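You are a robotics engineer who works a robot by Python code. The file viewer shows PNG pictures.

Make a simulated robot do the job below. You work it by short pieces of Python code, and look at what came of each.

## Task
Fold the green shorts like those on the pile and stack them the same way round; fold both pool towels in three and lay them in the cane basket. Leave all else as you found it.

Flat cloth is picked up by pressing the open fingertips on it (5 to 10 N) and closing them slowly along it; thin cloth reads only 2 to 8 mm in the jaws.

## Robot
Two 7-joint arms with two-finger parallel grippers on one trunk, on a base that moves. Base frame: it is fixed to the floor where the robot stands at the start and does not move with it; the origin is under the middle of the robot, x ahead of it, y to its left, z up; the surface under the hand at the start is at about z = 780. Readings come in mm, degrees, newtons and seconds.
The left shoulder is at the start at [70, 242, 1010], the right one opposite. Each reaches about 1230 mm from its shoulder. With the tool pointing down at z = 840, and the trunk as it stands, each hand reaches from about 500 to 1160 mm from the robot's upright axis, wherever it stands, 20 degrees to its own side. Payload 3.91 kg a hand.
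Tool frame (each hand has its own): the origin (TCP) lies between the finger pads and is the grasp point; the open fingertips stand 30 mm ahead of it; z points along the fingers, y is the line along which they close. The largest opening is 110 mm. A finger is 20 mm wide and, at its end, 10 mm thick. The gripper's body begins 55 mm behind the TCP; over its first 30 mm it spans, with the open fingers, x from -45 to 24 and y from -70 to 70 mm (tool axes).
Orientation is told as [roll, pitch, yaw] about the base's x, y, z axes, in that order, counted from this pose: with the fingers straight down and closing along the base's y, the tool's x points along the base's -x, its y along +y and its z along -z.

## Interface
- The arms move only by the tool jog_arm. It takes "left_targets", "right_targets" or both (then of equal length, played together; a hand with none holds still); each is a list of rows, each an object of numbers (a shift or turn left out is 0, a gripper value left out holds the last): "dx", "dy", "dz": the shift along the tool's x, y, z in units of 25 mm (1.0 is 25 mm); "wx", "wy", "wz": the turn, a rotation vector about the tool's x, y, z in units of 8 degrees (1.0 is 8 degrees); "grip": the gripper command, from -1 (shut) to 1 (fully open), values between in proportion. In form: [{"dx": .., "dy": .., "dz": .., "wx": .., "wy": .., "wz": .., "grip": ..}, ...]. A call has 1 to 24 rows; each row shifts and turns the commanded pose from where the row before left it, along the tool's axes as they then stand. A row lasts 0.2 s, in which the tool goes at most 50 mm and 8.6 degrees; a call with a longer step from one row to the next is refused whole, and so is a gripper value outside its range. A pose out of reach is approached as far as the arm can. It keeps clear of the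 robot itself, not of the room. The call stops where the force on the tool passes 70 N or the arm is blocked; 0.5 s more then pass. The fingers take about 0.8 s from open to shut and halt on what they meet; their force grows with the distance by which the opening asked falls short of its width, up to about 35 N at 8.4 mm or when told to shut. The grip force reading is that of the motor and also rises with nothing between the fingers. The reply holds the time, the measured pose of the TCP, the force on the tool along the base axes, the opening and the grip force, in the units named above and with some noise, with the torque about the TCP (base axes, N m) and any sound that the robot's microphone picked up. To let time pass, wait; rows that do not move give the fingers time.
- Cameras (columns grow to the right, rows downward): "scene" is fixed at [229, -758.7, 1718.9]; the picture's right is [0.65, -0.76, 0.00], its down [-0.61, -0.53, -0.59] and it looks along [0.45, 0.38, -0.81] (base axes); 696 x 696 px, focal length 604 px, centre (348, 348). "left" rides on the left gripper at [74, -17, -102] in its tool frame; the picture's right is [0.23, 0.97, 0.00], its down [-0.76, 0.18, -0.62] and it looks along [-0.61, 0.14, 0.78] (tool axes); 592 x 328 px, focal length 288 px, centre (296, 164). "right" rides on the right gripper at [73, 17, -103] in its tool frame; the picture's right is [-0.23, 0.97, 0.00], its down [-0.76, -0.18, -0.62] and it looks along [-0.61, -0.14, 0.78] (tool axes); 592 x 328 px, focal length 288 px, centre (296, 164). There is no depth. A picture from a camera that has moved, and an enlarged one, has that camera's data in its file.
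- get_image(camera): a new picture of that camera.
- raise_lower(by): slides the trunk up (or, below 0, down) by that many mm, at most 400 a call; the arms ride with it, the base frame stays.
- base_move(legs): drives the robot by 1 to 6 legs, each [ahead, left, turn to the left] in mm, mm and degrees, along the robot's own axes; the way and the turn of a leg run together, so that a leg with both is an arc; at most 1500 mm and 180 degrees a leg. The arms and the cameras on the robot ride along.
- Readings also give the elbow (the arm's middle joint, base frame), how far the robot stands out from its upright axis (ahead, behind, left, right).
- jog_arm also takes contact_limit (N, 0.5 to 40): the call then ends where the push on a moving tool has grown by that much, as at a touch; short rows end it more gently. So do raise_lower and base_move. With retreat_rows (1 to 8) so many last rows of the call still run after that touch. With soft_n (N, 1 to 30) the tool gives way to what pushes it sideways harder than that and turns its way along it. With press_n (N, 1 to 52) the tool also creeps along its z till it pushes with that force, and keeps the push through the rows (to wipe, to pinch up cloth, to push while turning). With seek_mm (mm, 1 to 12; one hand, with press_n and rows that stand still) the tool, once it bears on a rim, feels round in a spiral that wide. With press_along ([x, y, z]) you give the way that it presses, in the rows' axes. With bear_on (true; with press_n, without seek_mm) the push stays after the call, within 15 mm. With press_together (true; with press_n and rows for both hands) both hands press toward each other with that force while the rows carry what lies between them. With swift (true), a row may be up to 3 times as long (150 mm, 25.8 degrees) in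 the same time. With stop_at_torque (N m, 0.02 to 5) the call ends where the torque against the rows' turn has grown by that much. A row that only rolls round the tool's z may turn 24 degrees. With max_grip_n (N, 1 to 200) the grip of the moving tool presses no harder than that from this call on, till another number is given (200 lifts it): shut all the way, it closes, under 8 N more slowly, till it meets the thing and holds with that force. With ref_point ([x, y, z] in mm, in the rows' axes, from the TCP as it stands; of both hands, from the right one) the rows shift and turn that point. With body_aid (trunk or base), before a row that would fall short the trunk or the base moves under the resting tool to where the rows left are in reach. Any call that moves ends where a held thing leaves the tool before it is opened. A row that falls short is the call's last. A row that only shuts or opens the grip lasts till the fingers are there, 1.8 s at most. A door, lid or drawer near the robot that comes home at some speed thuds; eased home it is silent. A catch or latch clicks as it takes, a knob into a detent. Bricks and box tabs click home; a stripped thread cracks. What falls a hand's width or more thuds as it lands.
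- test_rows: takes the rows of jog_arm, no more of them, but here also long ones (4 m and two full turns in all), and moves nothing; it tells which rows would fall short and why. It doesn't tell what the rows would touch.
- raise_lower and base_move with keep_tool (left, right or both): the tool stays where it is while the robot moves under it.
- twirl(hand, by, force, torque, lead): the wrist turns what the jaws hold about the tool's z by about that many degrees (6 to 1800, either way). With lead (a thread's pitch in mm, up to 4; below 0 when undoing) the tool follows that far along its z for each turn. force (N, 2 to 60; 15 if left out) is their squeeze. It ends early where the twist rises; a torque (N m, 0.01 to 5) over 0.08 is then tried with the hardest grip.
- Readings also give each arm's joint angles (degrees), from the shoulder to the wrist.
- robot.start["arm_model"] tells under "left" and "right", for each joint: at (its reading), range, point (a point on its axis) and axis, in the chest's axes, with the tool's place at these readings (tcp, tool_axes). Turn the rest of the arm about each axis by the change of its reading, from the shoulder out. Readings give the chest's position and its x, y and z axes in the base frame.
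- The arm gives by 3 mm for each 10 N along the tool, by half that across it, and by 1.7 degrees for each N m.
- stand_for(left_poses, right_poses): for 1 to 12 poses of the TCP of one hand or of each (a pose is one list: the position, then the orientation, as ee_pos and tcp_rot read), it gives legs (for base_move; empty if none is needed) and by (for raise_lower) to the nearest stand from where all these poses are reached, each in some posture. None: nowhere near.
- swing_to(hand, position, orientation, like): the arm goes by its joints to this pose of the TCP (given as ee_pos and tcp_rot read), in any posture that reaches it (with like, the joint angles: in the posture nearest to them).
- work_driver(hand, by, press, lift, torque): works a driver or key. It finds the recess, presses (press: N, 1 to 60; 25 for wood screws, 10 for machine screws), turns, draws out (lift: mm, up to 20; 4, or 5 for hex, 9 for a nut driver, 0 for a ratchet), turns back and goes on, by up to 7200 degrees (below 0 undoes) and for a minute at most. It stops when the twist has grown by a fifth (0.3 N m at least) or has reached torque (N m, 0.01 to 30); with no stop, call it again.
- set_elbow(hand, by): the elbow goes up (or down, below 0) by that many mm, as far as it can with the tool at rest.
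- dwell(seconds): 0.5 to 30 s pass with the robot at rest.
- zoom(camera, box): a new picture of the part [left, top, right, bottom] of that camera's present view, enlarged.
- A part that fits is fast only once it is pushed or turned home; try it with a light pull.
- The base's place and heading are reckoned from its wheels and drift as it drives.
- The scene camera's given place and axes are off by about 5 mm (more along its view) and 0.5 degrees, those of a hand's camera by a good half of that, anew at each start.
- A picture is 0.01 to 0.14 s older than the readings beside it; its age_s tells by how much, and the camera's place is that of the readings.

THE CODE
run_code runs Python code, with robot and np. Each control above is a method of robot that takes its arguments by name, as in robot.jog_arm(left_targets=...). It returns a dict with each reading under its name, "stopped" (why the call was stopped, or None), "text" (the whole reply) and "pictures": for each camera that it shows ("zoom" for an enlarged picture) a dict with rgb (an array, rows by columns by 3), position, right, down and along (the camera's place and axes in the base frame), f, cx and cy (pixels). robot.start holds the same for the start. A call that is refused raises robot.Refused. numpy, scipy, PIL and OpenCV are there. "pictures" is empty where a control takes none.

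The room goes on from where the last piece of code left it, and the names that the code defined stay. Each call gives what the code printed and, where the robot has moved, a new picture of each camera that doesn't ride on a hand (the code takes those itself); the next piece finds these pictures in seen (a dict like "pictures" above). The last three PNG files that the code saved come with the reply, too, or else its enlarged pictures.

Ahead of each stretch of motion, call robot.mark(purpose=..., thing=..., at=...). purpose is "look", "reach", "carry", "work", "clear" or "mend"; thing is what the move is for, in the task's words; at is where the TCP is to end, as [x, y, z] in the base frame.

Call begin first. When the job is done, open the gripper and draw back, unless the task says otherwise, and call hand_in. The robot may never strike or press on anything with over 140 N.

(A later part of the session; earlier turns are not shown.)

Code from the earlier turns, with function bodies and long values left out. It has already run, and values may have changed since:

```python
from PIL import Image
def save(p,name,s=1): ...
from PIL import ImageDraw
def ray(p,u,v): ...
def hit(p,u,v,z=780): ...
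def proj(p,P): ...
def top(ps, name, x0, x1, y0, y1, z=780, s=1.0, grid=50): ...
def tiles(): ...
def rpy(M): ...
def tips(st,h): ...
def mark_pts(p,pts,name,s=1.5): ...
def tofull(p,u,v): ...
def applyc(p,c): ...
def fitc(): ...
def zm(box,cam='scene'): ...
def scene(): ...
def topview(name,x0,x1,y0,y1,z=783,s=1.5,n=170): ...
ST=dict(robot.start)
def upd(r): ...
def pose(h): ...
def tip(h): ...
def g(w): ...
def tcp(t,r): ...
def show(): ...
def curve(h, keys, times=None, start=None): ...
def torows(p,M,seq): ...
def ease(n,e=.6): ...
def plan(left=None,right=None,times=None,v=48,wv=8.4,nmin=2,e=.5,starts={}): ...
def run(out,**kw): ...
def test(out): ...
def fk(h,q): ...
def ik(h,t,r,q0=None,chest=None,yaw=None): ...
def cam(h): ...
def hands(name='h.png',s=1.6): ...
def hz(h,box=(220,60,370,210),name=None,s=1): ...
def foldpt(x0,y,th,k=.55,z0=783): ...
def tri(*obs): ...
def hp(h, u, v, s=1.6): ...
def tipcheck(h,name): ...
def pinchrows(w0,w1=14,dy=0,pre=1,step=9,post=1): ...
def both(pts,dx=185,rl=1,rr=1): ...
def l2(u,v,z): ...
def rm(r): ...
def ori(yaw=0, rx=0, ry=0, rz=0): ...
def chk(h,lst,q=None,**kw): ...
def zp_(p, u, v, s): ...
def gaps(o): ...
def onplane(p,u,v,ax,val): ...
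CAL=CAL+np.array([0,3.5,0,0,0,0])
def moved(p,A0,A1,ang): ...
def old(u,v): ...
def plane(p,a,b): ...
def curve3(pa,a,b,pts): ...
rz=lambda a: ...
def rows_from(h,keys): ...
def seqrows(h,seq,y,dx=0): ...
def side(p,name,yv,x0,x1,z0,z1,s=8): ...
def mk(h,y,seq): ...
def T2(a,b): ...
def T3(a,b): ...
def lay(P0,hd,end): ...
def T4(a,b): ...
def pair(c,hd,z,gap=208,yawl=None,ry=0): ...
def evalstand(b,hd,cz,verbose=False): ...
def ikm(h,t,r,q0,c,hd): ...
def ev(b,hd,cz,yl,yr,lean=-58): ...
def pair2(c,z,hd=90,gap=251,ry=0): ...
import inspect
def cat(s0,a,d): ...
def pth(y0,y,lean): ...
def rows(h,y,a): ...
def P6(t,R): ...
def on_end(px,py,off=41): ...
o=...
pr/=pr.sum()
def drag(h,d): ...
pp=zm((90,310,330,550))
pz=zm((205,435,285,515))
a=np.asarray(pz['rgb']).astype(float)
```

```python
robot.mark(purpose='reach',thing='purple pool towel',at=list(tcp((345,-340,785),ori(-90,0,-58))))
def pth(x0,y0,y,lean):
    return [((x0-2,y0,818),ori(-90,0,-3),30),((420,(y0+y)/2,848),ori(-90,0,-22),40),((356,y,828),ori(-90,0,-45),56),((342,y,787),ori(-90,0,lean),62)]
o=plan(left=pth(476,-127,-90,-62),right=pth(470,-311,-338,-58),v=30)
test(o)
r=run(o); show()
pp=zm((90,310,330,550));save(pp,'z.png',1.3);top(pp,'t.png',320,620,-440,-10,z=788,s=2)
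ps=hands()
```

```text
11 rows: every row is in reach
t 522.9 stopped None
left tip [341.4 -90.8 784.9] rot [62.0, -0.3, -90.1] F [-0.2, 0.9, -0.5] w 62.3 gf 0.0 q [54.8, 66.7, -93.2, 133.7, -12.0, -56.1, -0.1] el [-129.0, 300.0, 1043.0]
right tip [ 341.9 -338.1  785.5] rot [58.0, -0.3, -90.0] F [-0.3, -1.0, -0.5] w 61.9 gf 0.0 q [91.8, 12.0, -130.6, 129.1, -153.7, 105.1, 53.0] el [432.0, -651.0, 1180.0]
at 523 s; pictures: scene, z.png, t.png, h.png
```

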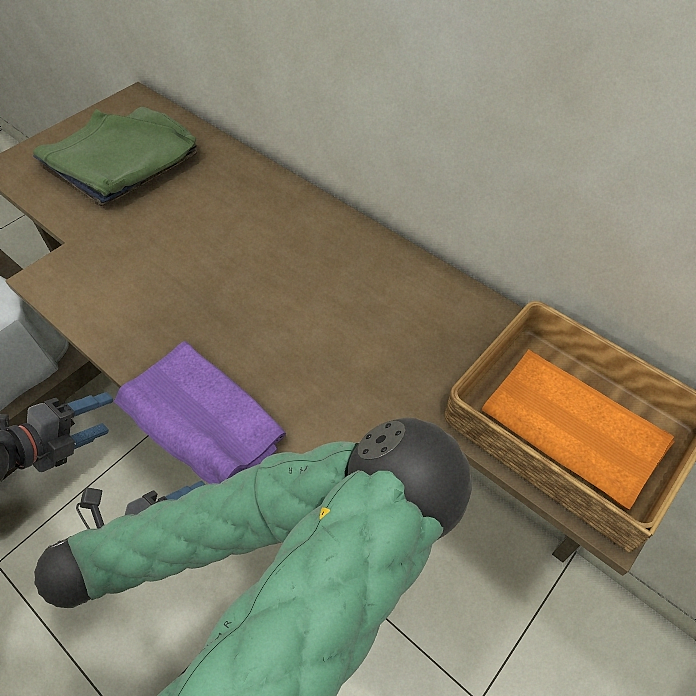

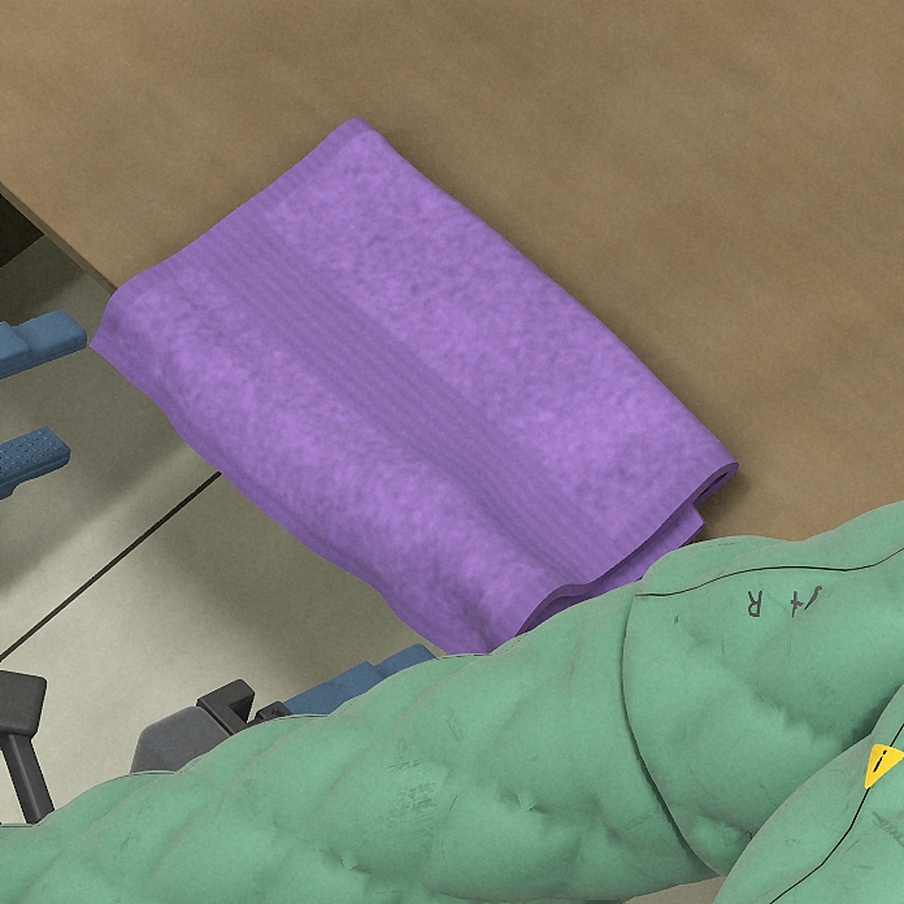

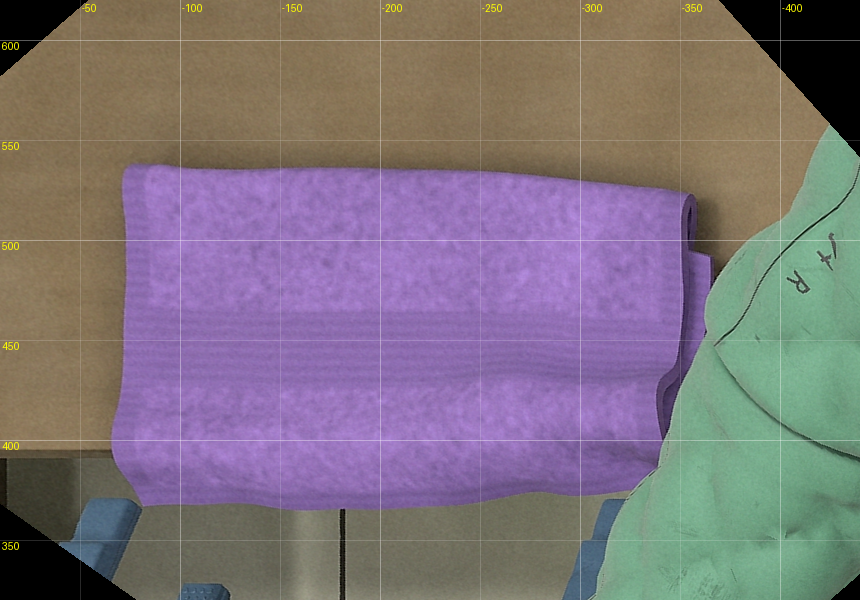

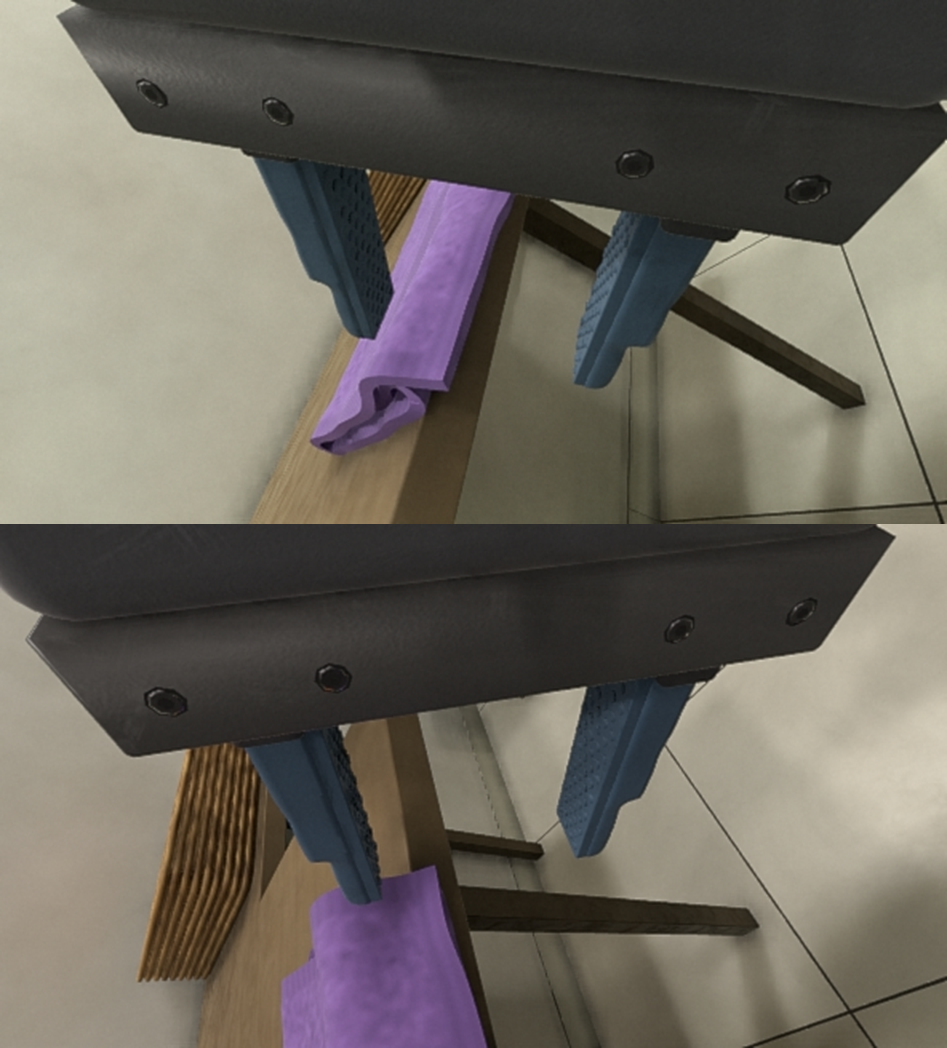

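```python
uv=proj(pp,np.array([367,-81,788.]))
c=tri((ps[0],*hp('left',446,379)),(pp,*uv));print(c)
yy=c[0][1]
for n,(u,v) in dict(hem_under=(446,390),hump=(370,378),crease_front=(426,405),crease_top=(402,387),far=(312,442),edge=(422,440)).items(): print(n,onplane(ps[0],*hp('left',u,v),1,yy).round(1))
print(tri((ps[1],*hp('right',434,867)),(pz,229/974*pz['rgb'].shape[1],711/974*pz['rgb'].shape[0])))
print(tri((ps[1],*hp('right',316,902)),(pz,420/974*pz['rgb'].shape[1],344/974*pz['rgb'].shape[0])))
p1=hz('left',(285,20,425,120),s=1.6)
```

```text
(array([366. , -81.2, 784. ]), [2.8, 2.8])
hem_under [369.2 -81.2 779.7]
hump [387.9 -81.2 804. ]
crease_front [390.6 -81.2 778.7]
crease_top [383.4 -81.2 792.1]
far [519.7 -81.2 800.4]
edge [434.6 -81.2 762. ]
(array([ 378.9, -354.7,  779.5]), [2.6, 2.6])
(array([ 421.6, -355.5,  816.1]), [6.7, 6.7])
at 523 s; pictures: hz_left.png
```

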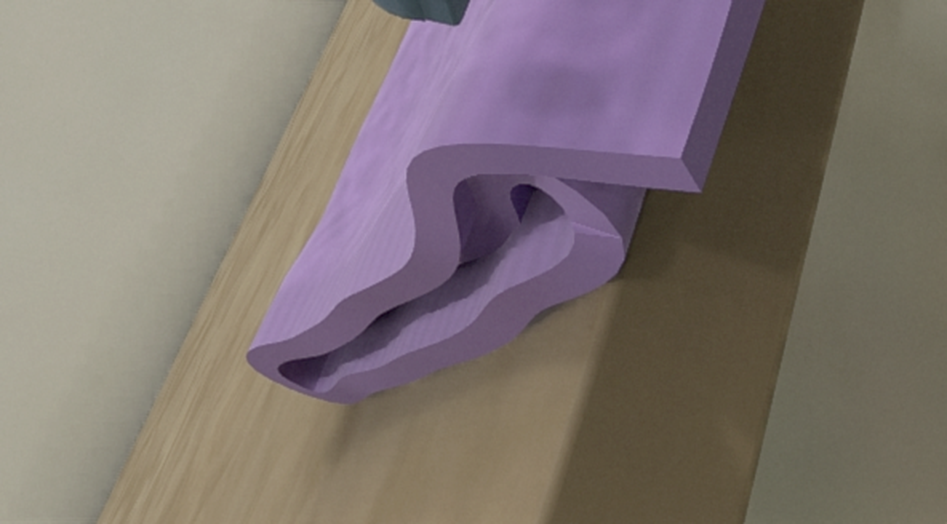

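```python
pz2=zm((60,370,160,470))
im=Image.fromarray(np.asarray(pz2['rgb']).astype(np.uint8)).resize((974,974),Image.LANCZOS);d=ImageDraw.Draw(im)
p,M=pose('left');w=ST['left_width']
for sx in(-10,10):
    for sy in(-w/2,w/2,w/2+10):
        u,v=proj(pz2,p+M@np.array([sx,sy,30]))*1.4;d.ellipse([u-3,v-3,u+3,v+3],fill='red')
im.save('z.png')
ims=[]
for h,pc in zip(('left','right'),ps):
    im=Image.fromarray(np.asarray(pc['rgb']).astype(np.uint8)).resize((592*2,328*2),Image.LANCZOS);d=ImageDraw.Draw(im)
    for y in range(-500,100,10):
        for z in(780,760):
            u,v=proj(pc,np.array([395.,y,z]))*2
            if (np.array([395.,y,z])-pc['position'])@pc['along']>0: d.ellipse([u-1.5,v-1.5,u+1.5,v+1.5],fill='red')
    im.rotate(180).save('e_'+h+'.png')
```

```text
at 523 s; pictures: z.png, e_left.png, e_right.png
```

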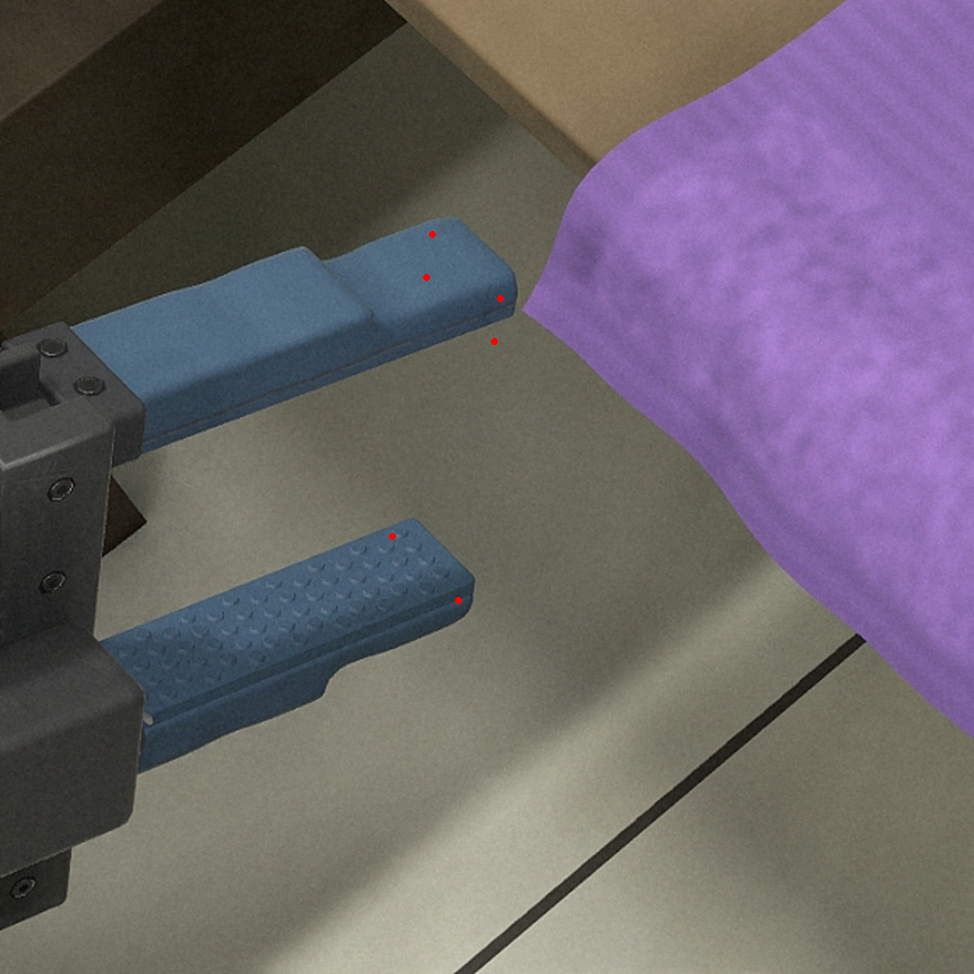

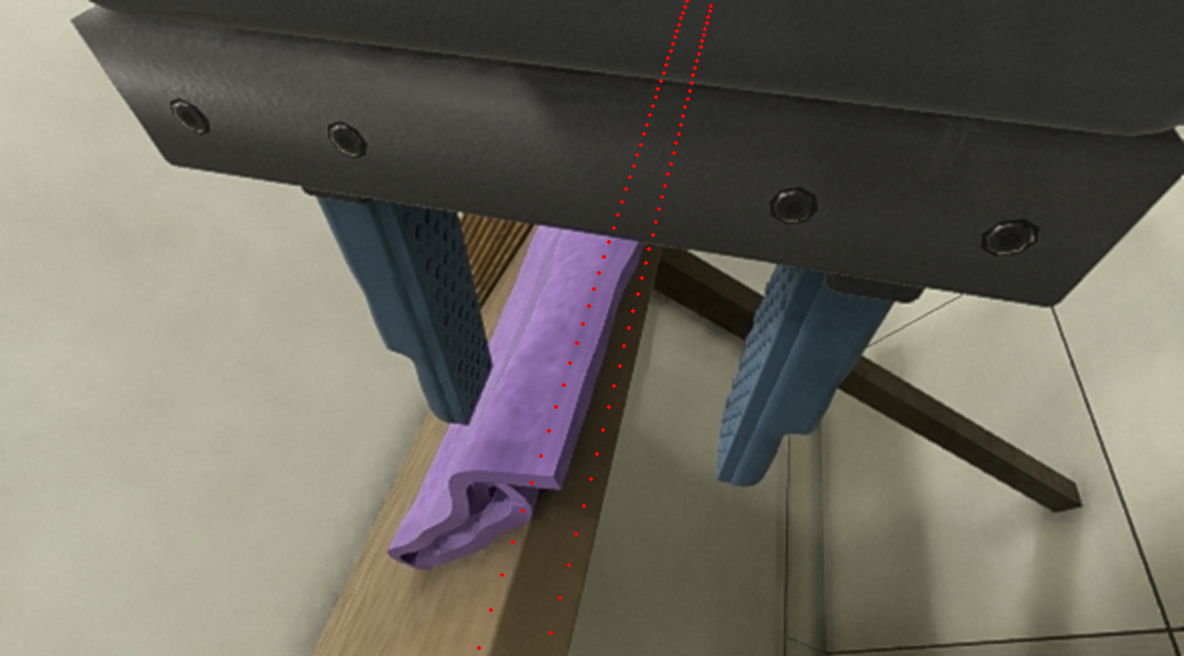

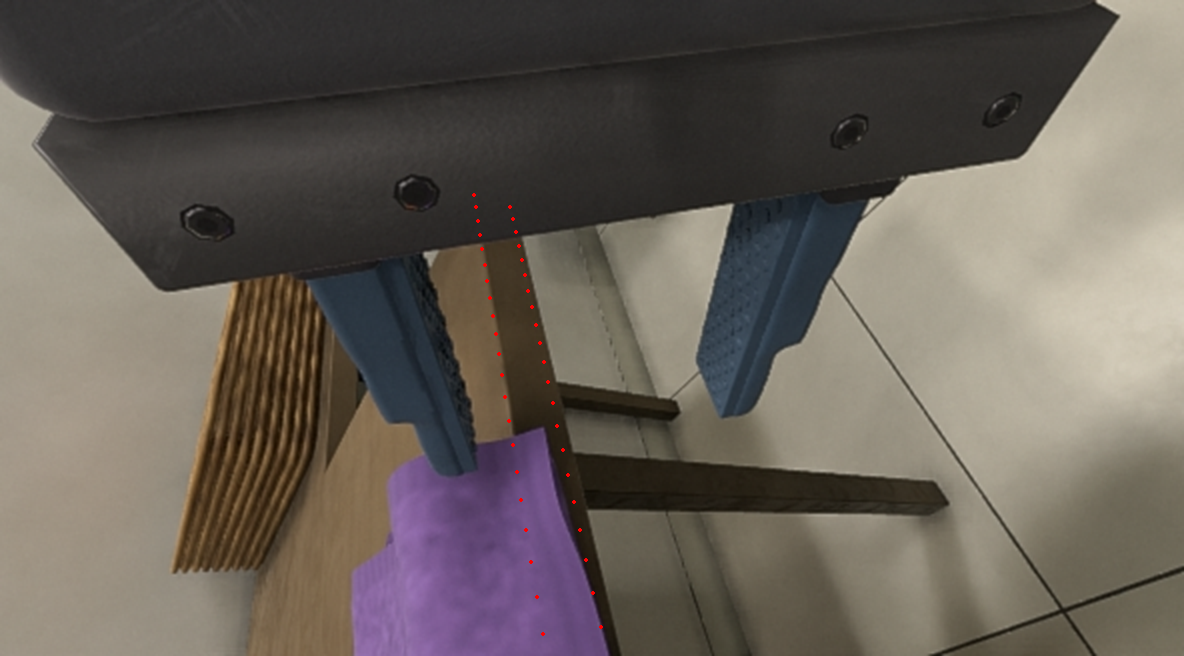

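```python
def shifted(p,d):
    q=dict(p);q['position']=np.array(p['position'],float)+np.array(d,float);return q
p,M=pose('left');w=ST['left_width']
obs={(10,-w/2):(413,518),(-10,-w/2):(474,581),(-10,w/2):(515,314)}
for (sx,sy),(u,v) in obs.items():
    P=p+M@np.array([sx,sy,30]);print((hit(pz2,u/1.4,v/1.4,P[2])-P).round(1))
uv=proj(pp,np.array([367,-81,788.]))
c=tri((ps[0],*hp('left',446,379)),(shifted(pp,(-6,-1,0)),*uv));print(c);yy=c[0][1]
for n,(u,v) in dict(hem_under=(446,390),hump=(370,378),crease_front=(426,405)).items(): print(n,onplane(ps[0],*hp('left',u,v),1,yy).round(1))
print(tri((ps[1],*hp('right',434,867)),(shifted(pz,(-4,-1,0)),229/974*pz['rgb'].shape[1],711/974*pz['rgb'].shape[0])))
print(type(CAL),CAL); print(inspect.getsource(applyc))
```

```text
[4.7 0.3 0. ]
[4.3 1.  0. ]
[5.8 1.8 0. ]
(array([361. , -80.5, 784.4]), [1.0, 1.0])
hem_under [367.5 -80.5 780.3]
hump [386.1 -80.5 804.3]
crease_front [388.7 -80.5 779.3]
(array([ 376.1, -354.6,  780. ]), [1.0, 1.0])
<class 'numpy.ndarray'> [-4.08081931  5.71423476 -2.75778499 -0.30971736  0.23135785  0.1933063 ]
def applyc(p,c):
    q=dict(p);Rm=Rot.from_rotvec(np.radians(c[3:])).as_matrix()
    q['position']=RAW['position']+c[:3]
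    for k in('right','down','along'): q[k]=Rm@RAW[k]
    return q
at 523 s; pictures: none, as the robot has not moved
```

```python
CAL=CAL.copy();CAL[:3]+=[-5,-1,0]
robot.mark(purpose='reach',thing='purple pool towel',at=list(tcp((389,-341,804),ori(-90,0,-58))))
a=-62;L=seqrows('left',[(350,785,a,64),(368,785,a,64),(384,785,a,64),(393,785,a,64),(393,787,a,58),(390,791,a,50),(387,795,a,42),(383,800,a,26),(381,803,a,12),(380.5,803,a,0),(380.5,803,a,0),(380.5,803,a,0)],-94)
a=-58;R=seqrows('right',[(352,789,a,76),(376,792,a,76),(396,792,a,76),(407,792,a,76),(405,798,a,64),(396,803,a,50),(390,807,a,36),(391,807,a,20),(390,805,a,10),(389.5,804,a,0),(389.5,804,a,0),(389.5,804,a,0)],-341)
r=upd(robot.jog_arm(left_targets=L,right_targets=R)); show()
ps=hands()
pp=zm((80,320,300,540));save(pp,'z.png',1.3)
```

```text
t 525.3 stopped None
left tip [380.7 -93.8 802.9] rot [61.7, -0.2, -90.1] F [-0.1, 0.5, -0.9] w 4.0 gf 3.3 q [58.8, 64.3, -92.8, 131.3, -6.6, -55.8, -2.4] el [-100.0, 295.0, 1048.0]
right tip [ 389.7 -341.2  803.5] rot [57.8, -0.2, -90.5] F [-0.3, -0.9, -0.3] w 7.6 gf 7.1 q [95.2, 14.9, -130.3, 127.2, -152.8, 99.7, 50.0] el [433.0, -679.0, 1213.0]
at 525 s; pictures: scene, h.png, z.png
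```

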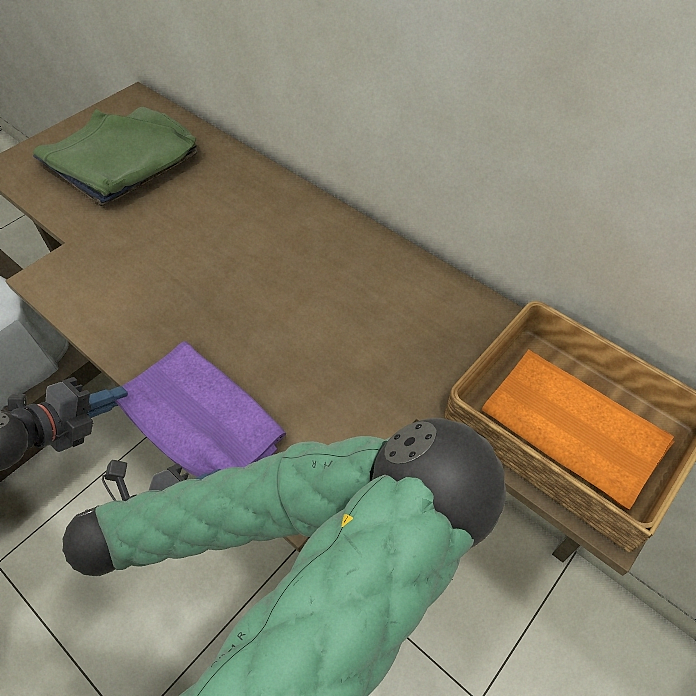

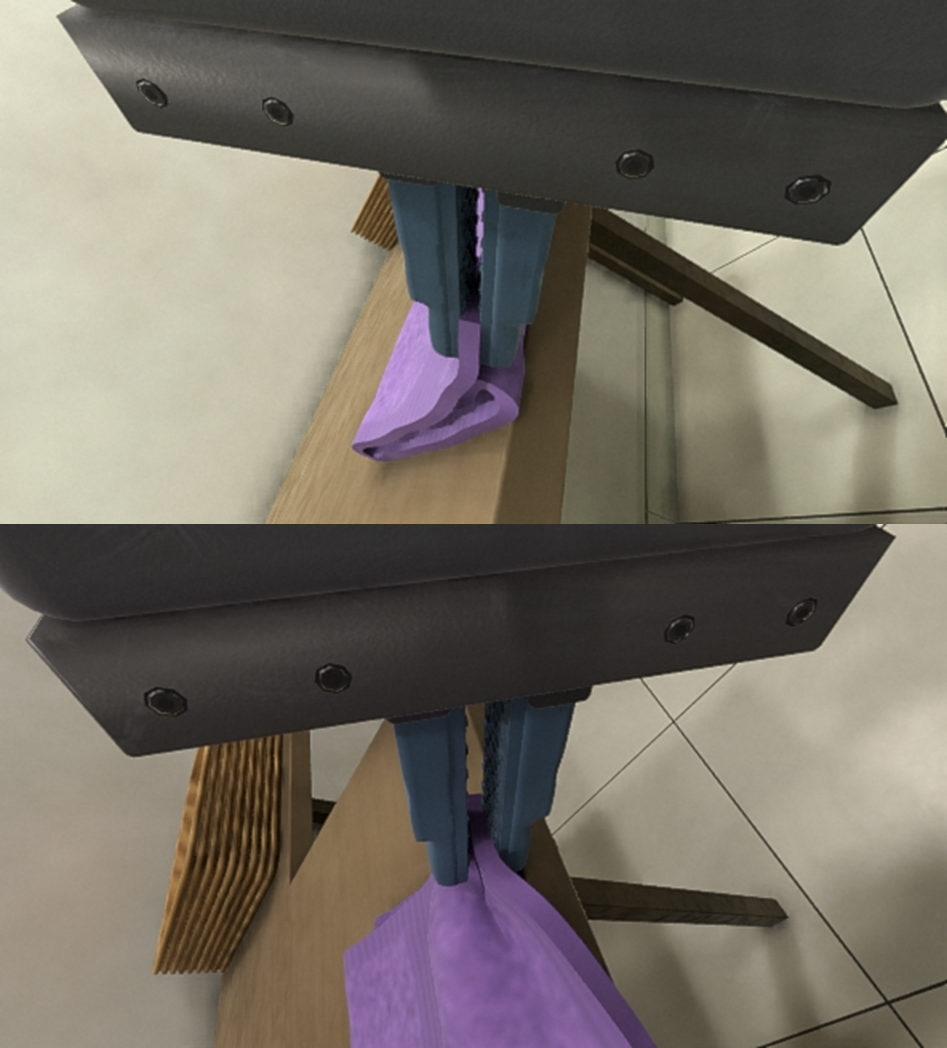

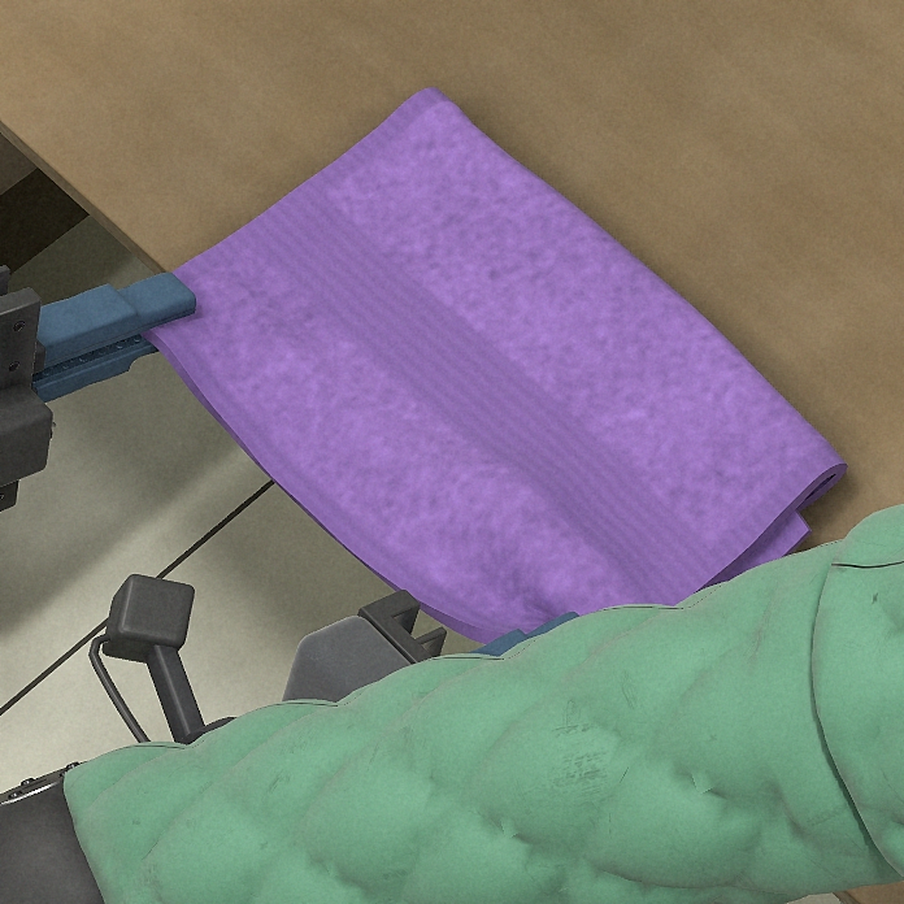

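```python
p2=hz('right',(235,55,365,185),s=1.6)
p1=hz('left',(235,40,385,160),s=1.6)
```

```text
at 525 s; pictures: hz_right.png, hz_left.png
```

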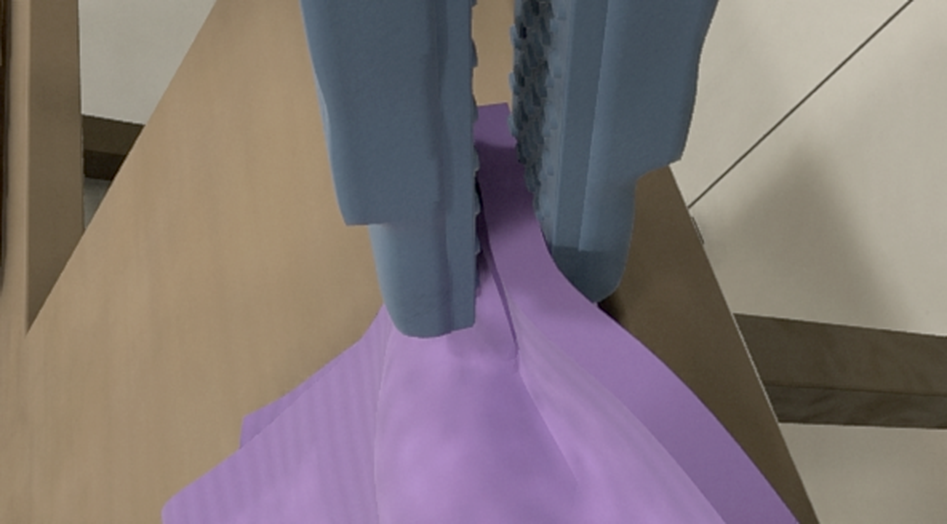

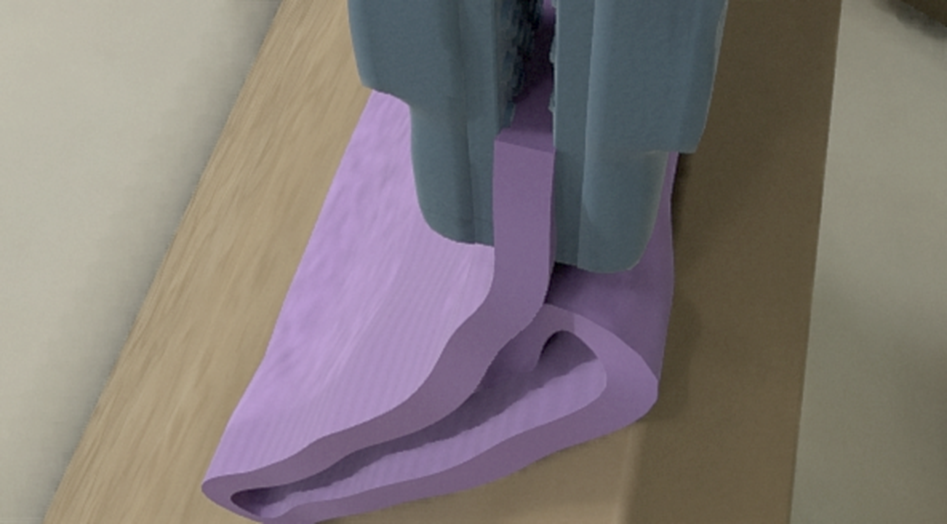

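```python
yl,yr=-94,-342
robot.mark(purpose='work',thing='purple pool towel',at=list(tcp((428,yr,925),ori(-90,0,-42))))
o=plan(left=[((395,yl,860),ori(-90,0,-53)),((425,yl,925),ori(-90,0,-43))],right=[((402,yr,860),ori(-90,0,-51)),((428,yr,925),ori(-90,0,-42))],v=28)
test(o);r=run(o); show()
ps=hands()
pp=zm((80,290,320,530));save(pp,'z.png',1.3)
```

```text
7 rows: every row is in reach
t 527.8 stopped None
left tip [424.3 -95.8 924.5] rot [43.5, 0.1, -90.0] F [-0.1, 0.4, -1.2] w 4.0 gf 3.5 q [78.9, 61.5, -90.1, 130.5, 39.5, -64.6, -22.8] el [-41.0, 295.0, 1132.0]
right tip [ 427.5 -342.2  925. ] rot [42.0, 0.3, -89.7] F [-0.4, -0.4, -0.6] w 7.2 gf 6.7 q [106.8, 25.1, -119.2, 128.7, -130.4, 84.1, 34.1] el [410.0, -775.0, 1316.0]
at 528 s; pictures: scene, h.png, z.png
```

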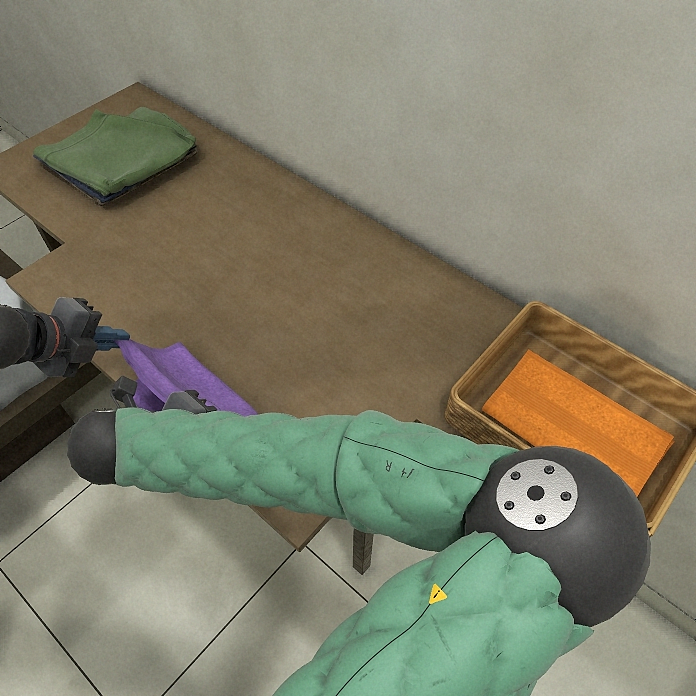

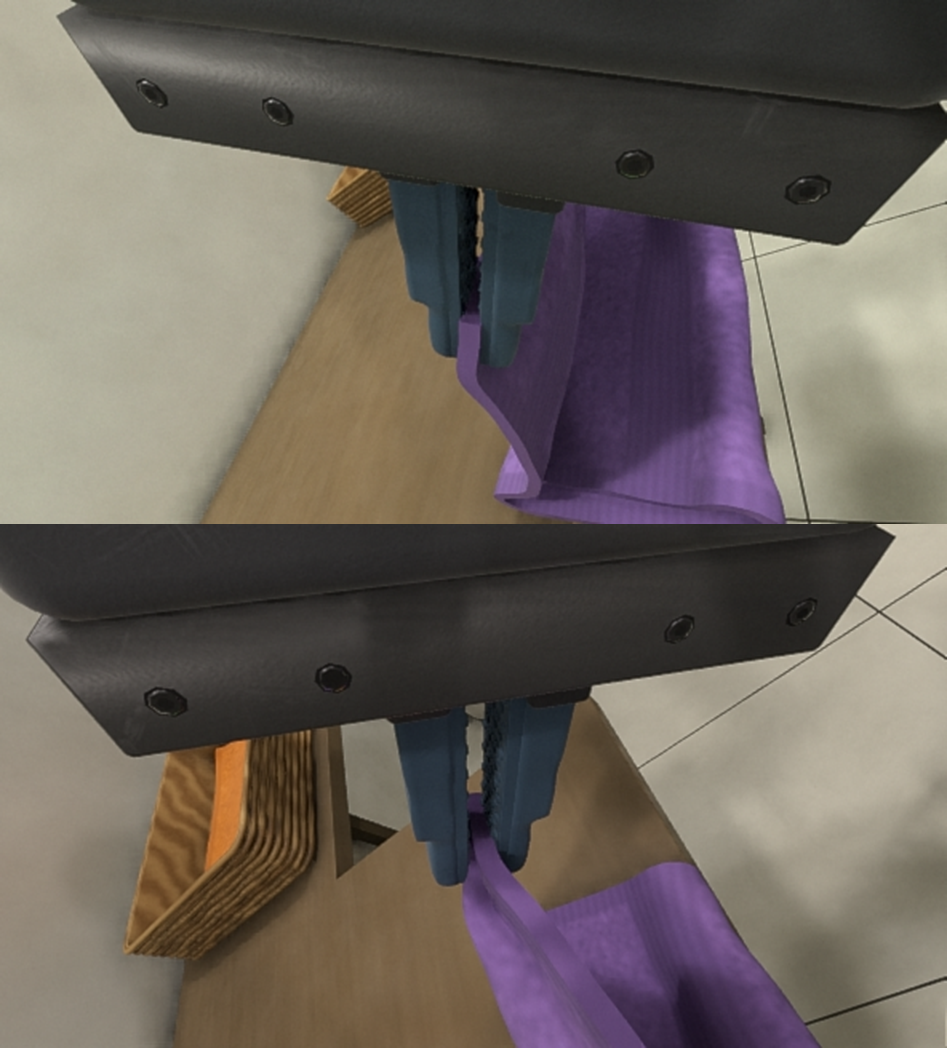

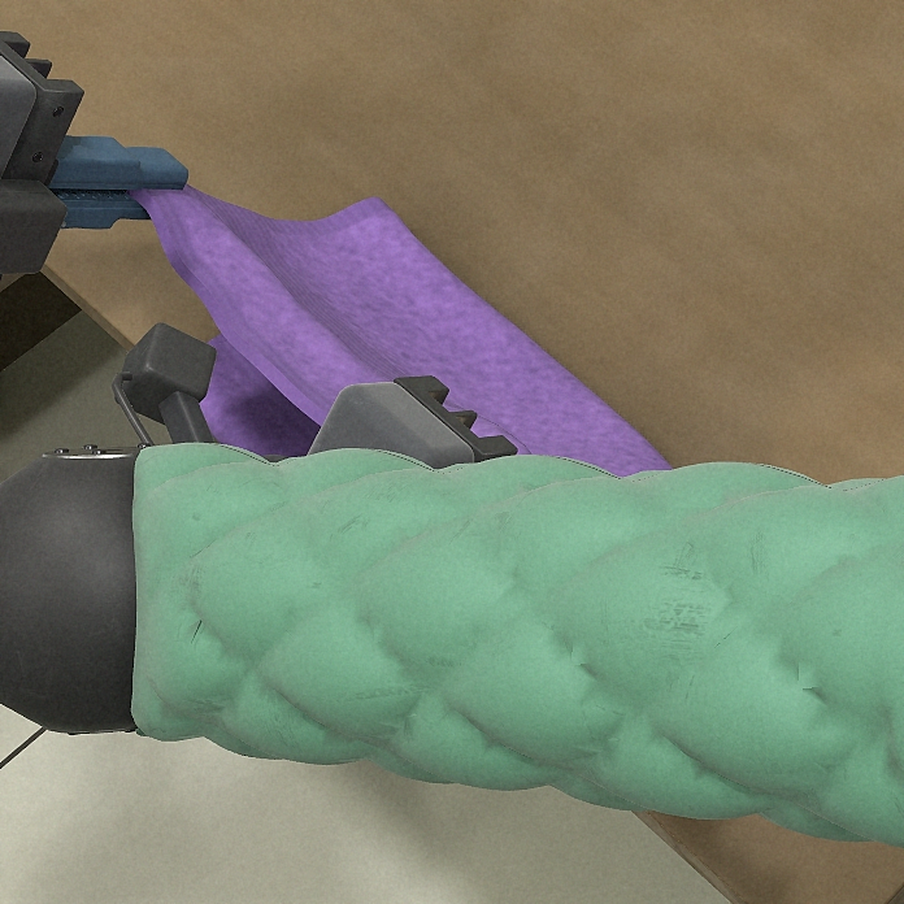

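```python
pts=[(432,1040,-30),(410,1170,-20),(362,1255,-15),(328,1240,-15),(338,1190,-15)]
o=plan(left=[((x,yl,z),ori(-90,0,a)) for x,z,a in pts],right=[((x,yr,z),ori(-90,0,a)) for x,z,a in pts],v=34)
test(o)
robot.mark(purpose='work',thing='purple pool towel',at=list(tcp((338,yr,1190),ori(-90,0,-15))))
r=run(o); show()
pp=zm((60,350,290,580)); save(pp,'z.png',1.4)
ps=hands()
```

```text
20 rows: every row is in reach
t 532.6 stopped None
left tip [ 339.   -93.9 1190.5] rot [15.0, 0.0, -90.0] F [0.0, 0.3, -0.9] w 4.0 gf 3.5 q [103.5, 58.4, -77.9, 124.9, 96.8, -96.4, -35.6] el [-20.0, 283.0, 1268.0]
right tip [ 337.8 -341.8 1189.7] rot [15.3, 0.0, -89.9] F [-0.3, 0.0, -0.5] w 6.8 gf 4.9 q [123.5, 31.2, -97.6, 124.1, -76.0, 86.4, 13.4] el [341.0, -840.0, 1449.0]
at 534 s; pictures: scene, z.png, h.png
```

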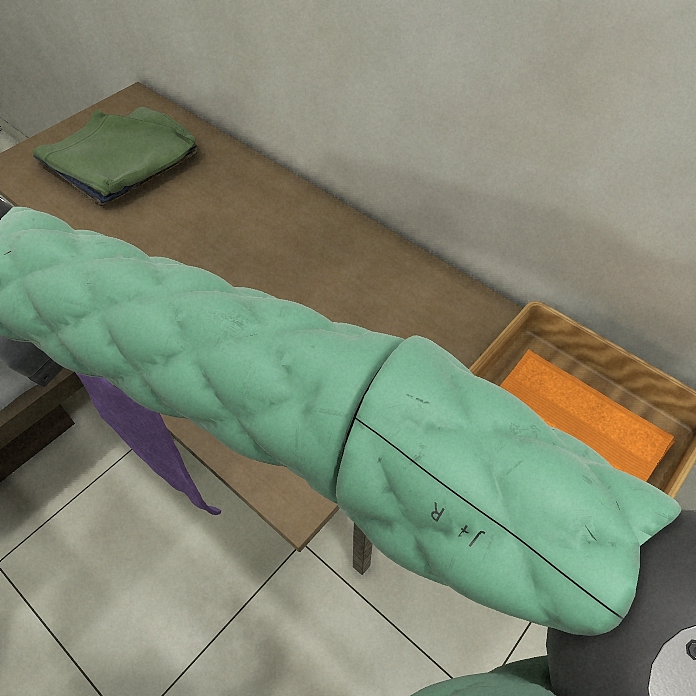

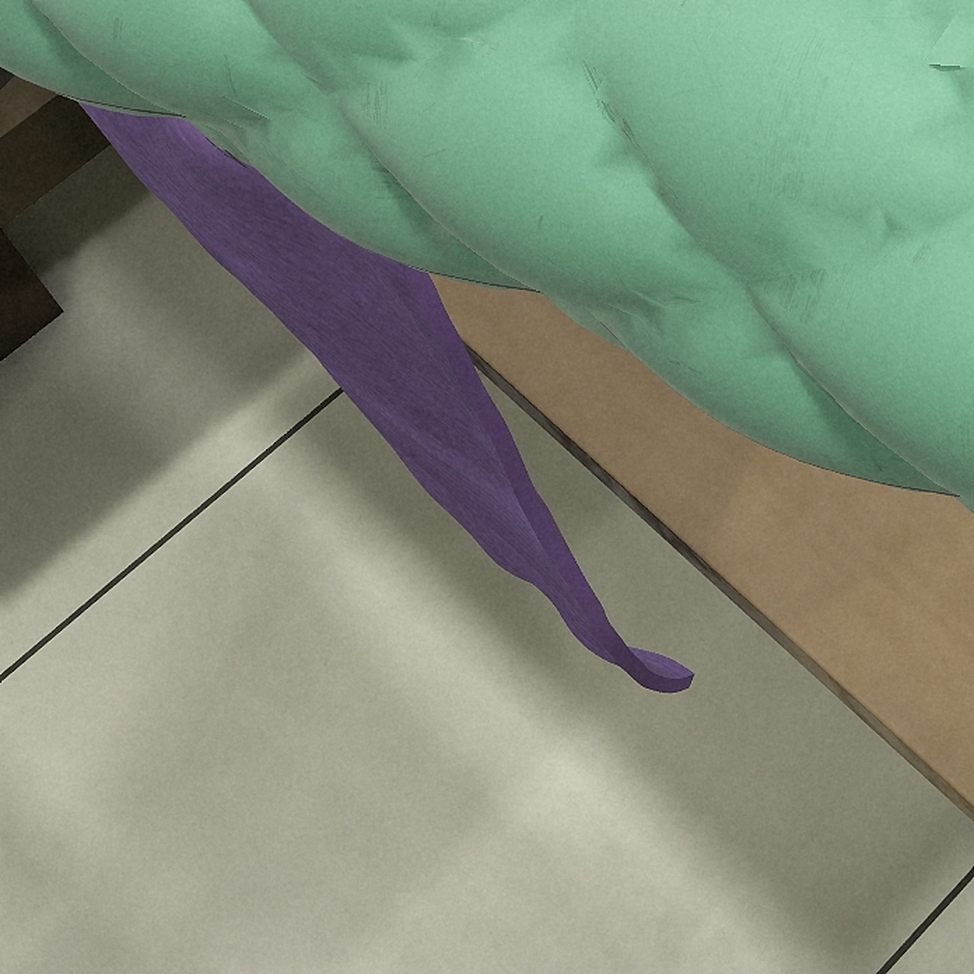

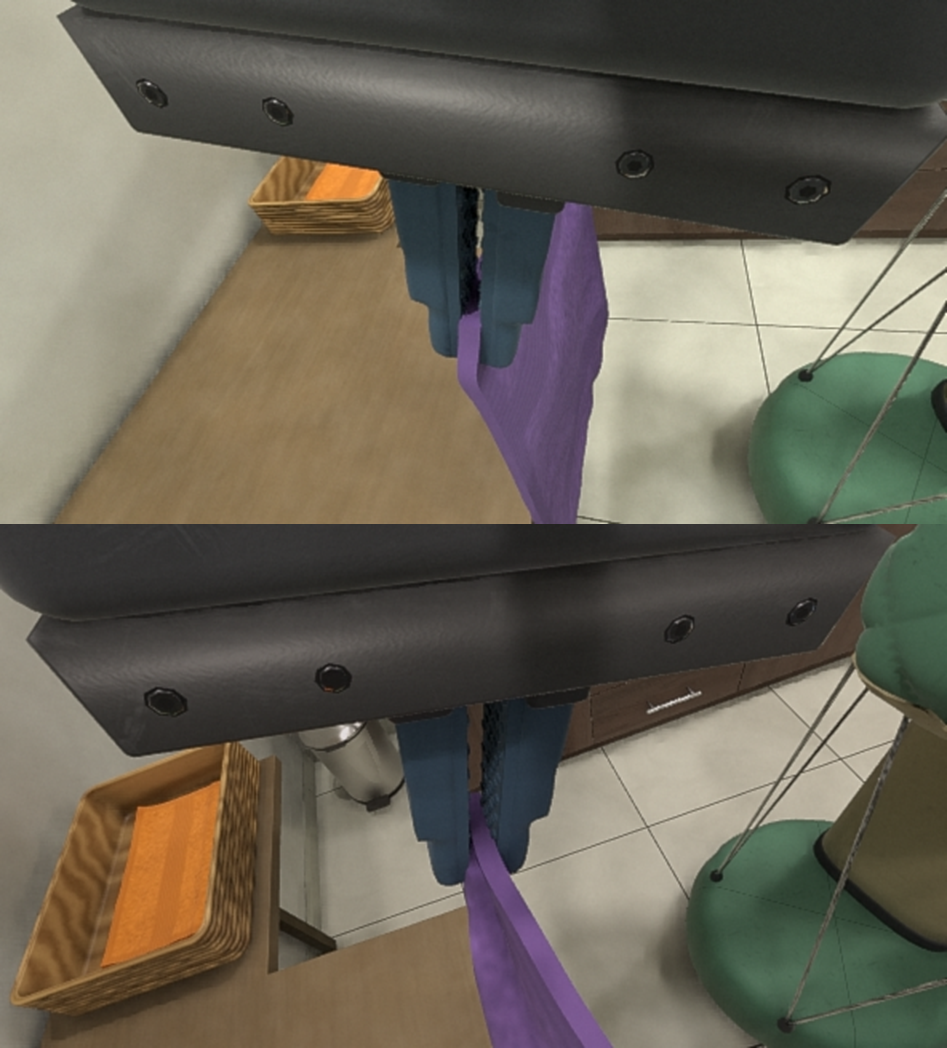

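```python
for y in (-330,-340,-350): print(onplane(pp,688/1.4,684/1.4,1,y).round())
pts=[(382,1180,-15),(487,1162,-15),(595,1070,-15),(693,968,-15),(788,858,-15)]
o=plan(left=[((x,yl,z),ori(-90,0,a)) for x,z,a in pts],right=[((x,yr,z),ori(-90,0,a)) for x,z,a in pts],v=35)
test(o)
robot.mark(purpose='work',thing='purple pool towel',at=list(tcp((788,yr,858),ori(-90,0,-15))))
r=run(o); show()
pp=zm((90,200,430,540));top(pp,'t.png',330,880,-460,40,z=786,s=1.8)
ps=hands()
```

```text
[ 370. -330.  670.]
[ 366. -340.  694.]
[ 363. -350.  719.]
23 rows: every row is in reach
t 541.5 stopped None
left tip [787.6 -93.2 855.9] rot [15.0, 0.1, -90.0] F [-0.3, 0.2, -0.8] w 4.0 gf 4.2 q [82.8, 21.9, -88.4, 57.5, 78.4, -71.2, -65.9] el [244.0, 62.0, 1125.0]
right tip [ 787.3 -343.9  856.8] rot [15.1, -0.1, -90.0] F [-0.4, 0.0, -0.5] w 6.8 gf 5.1 q [93.9, 21.7, -109.9, 69.0, -94.2, 66.3, -27.0] el [430.0, -737.0, 1212.0]
at 542 s; pictures: scene, t.png, h.png
```

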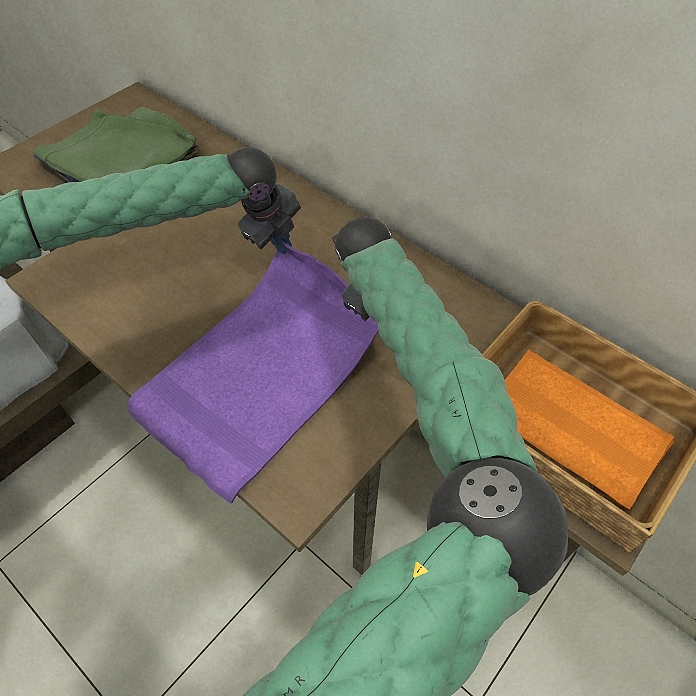

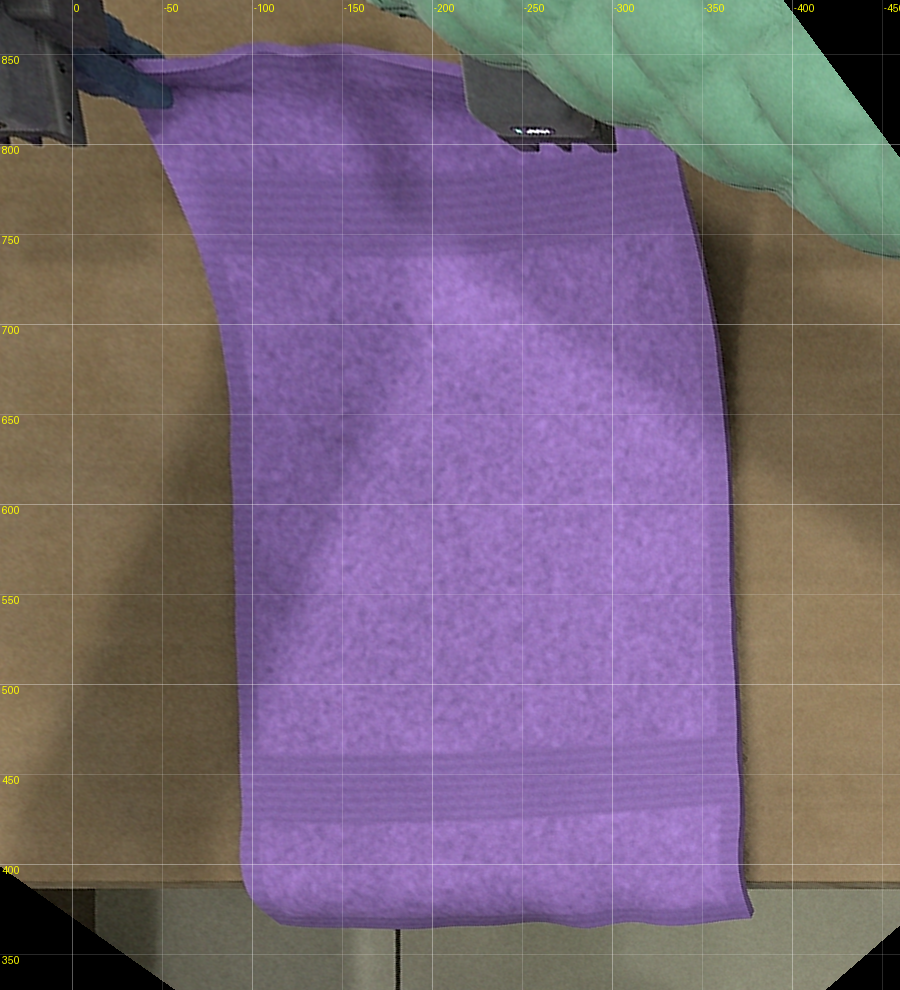

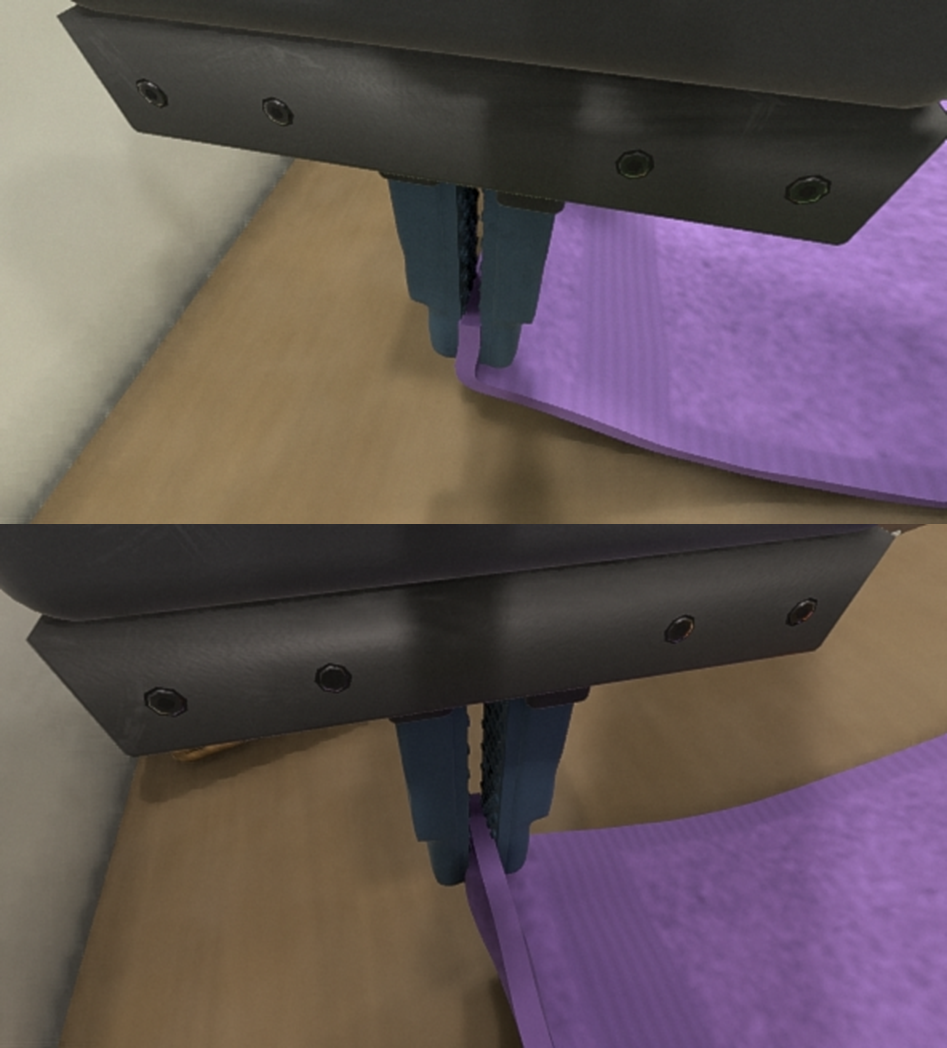

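```python
pts=[(743,882,-18),(685,888,-24),(625,859,-33),(585,824,-41),(563,805,-45)]
dl=(-3,-5,-8,-11,-12);dr=(2,5,8,11,11.5);dy=(-2,-5,-7.5,-9,-10)
o=plan(left=[((x+dl[i],-93.5+dy[i],z),ori(-90,0,a,.4*(i+1))) for i,(x,z,a) in enumerate(pts)],right=[((x+dr[i],-343+dy[i],z),ori(-90,0,a,.4*(i+1))) for i,(x,z,a) in enumerate(pts)],v=26)
test(o)
robot.mark(purpose='work',thing='purple pool towel',at=list(tcp((574.5,-353,805),ori(-90,0,-45))))
r=run(o); show()
pp=zm((90,220,410,540));top(pp,'t.png',330,780,-460,40,z=792,s=1.8)
ps=hands()
```

```text
15 rows: every row is in reach
t 545.3 stopped None
left tip [ 549.6 -103.4  806.6] rot [44.7, -0.1, -88.0] F [0.1, -0.2, -1.1] w 4.0 gf 3.1 q [72.7, 49.6, -92.8, 111.3, 30.8, -56.5, -20.4] el [48.0, 243.0, 1073.0]
right tip [ 574.  -351.7  806.3] rot [44.7, 0.1, -87.9] F [-0.4, -0.6, -0.1] w 6.8 gf 3.9 q [95.5, 27.9, -121.7, 111.0, -144.2, 72.6, 24.2] el [421.0, -798.0, 1215.0]
at 545 s; pictures: scene, t.png, h.png
```

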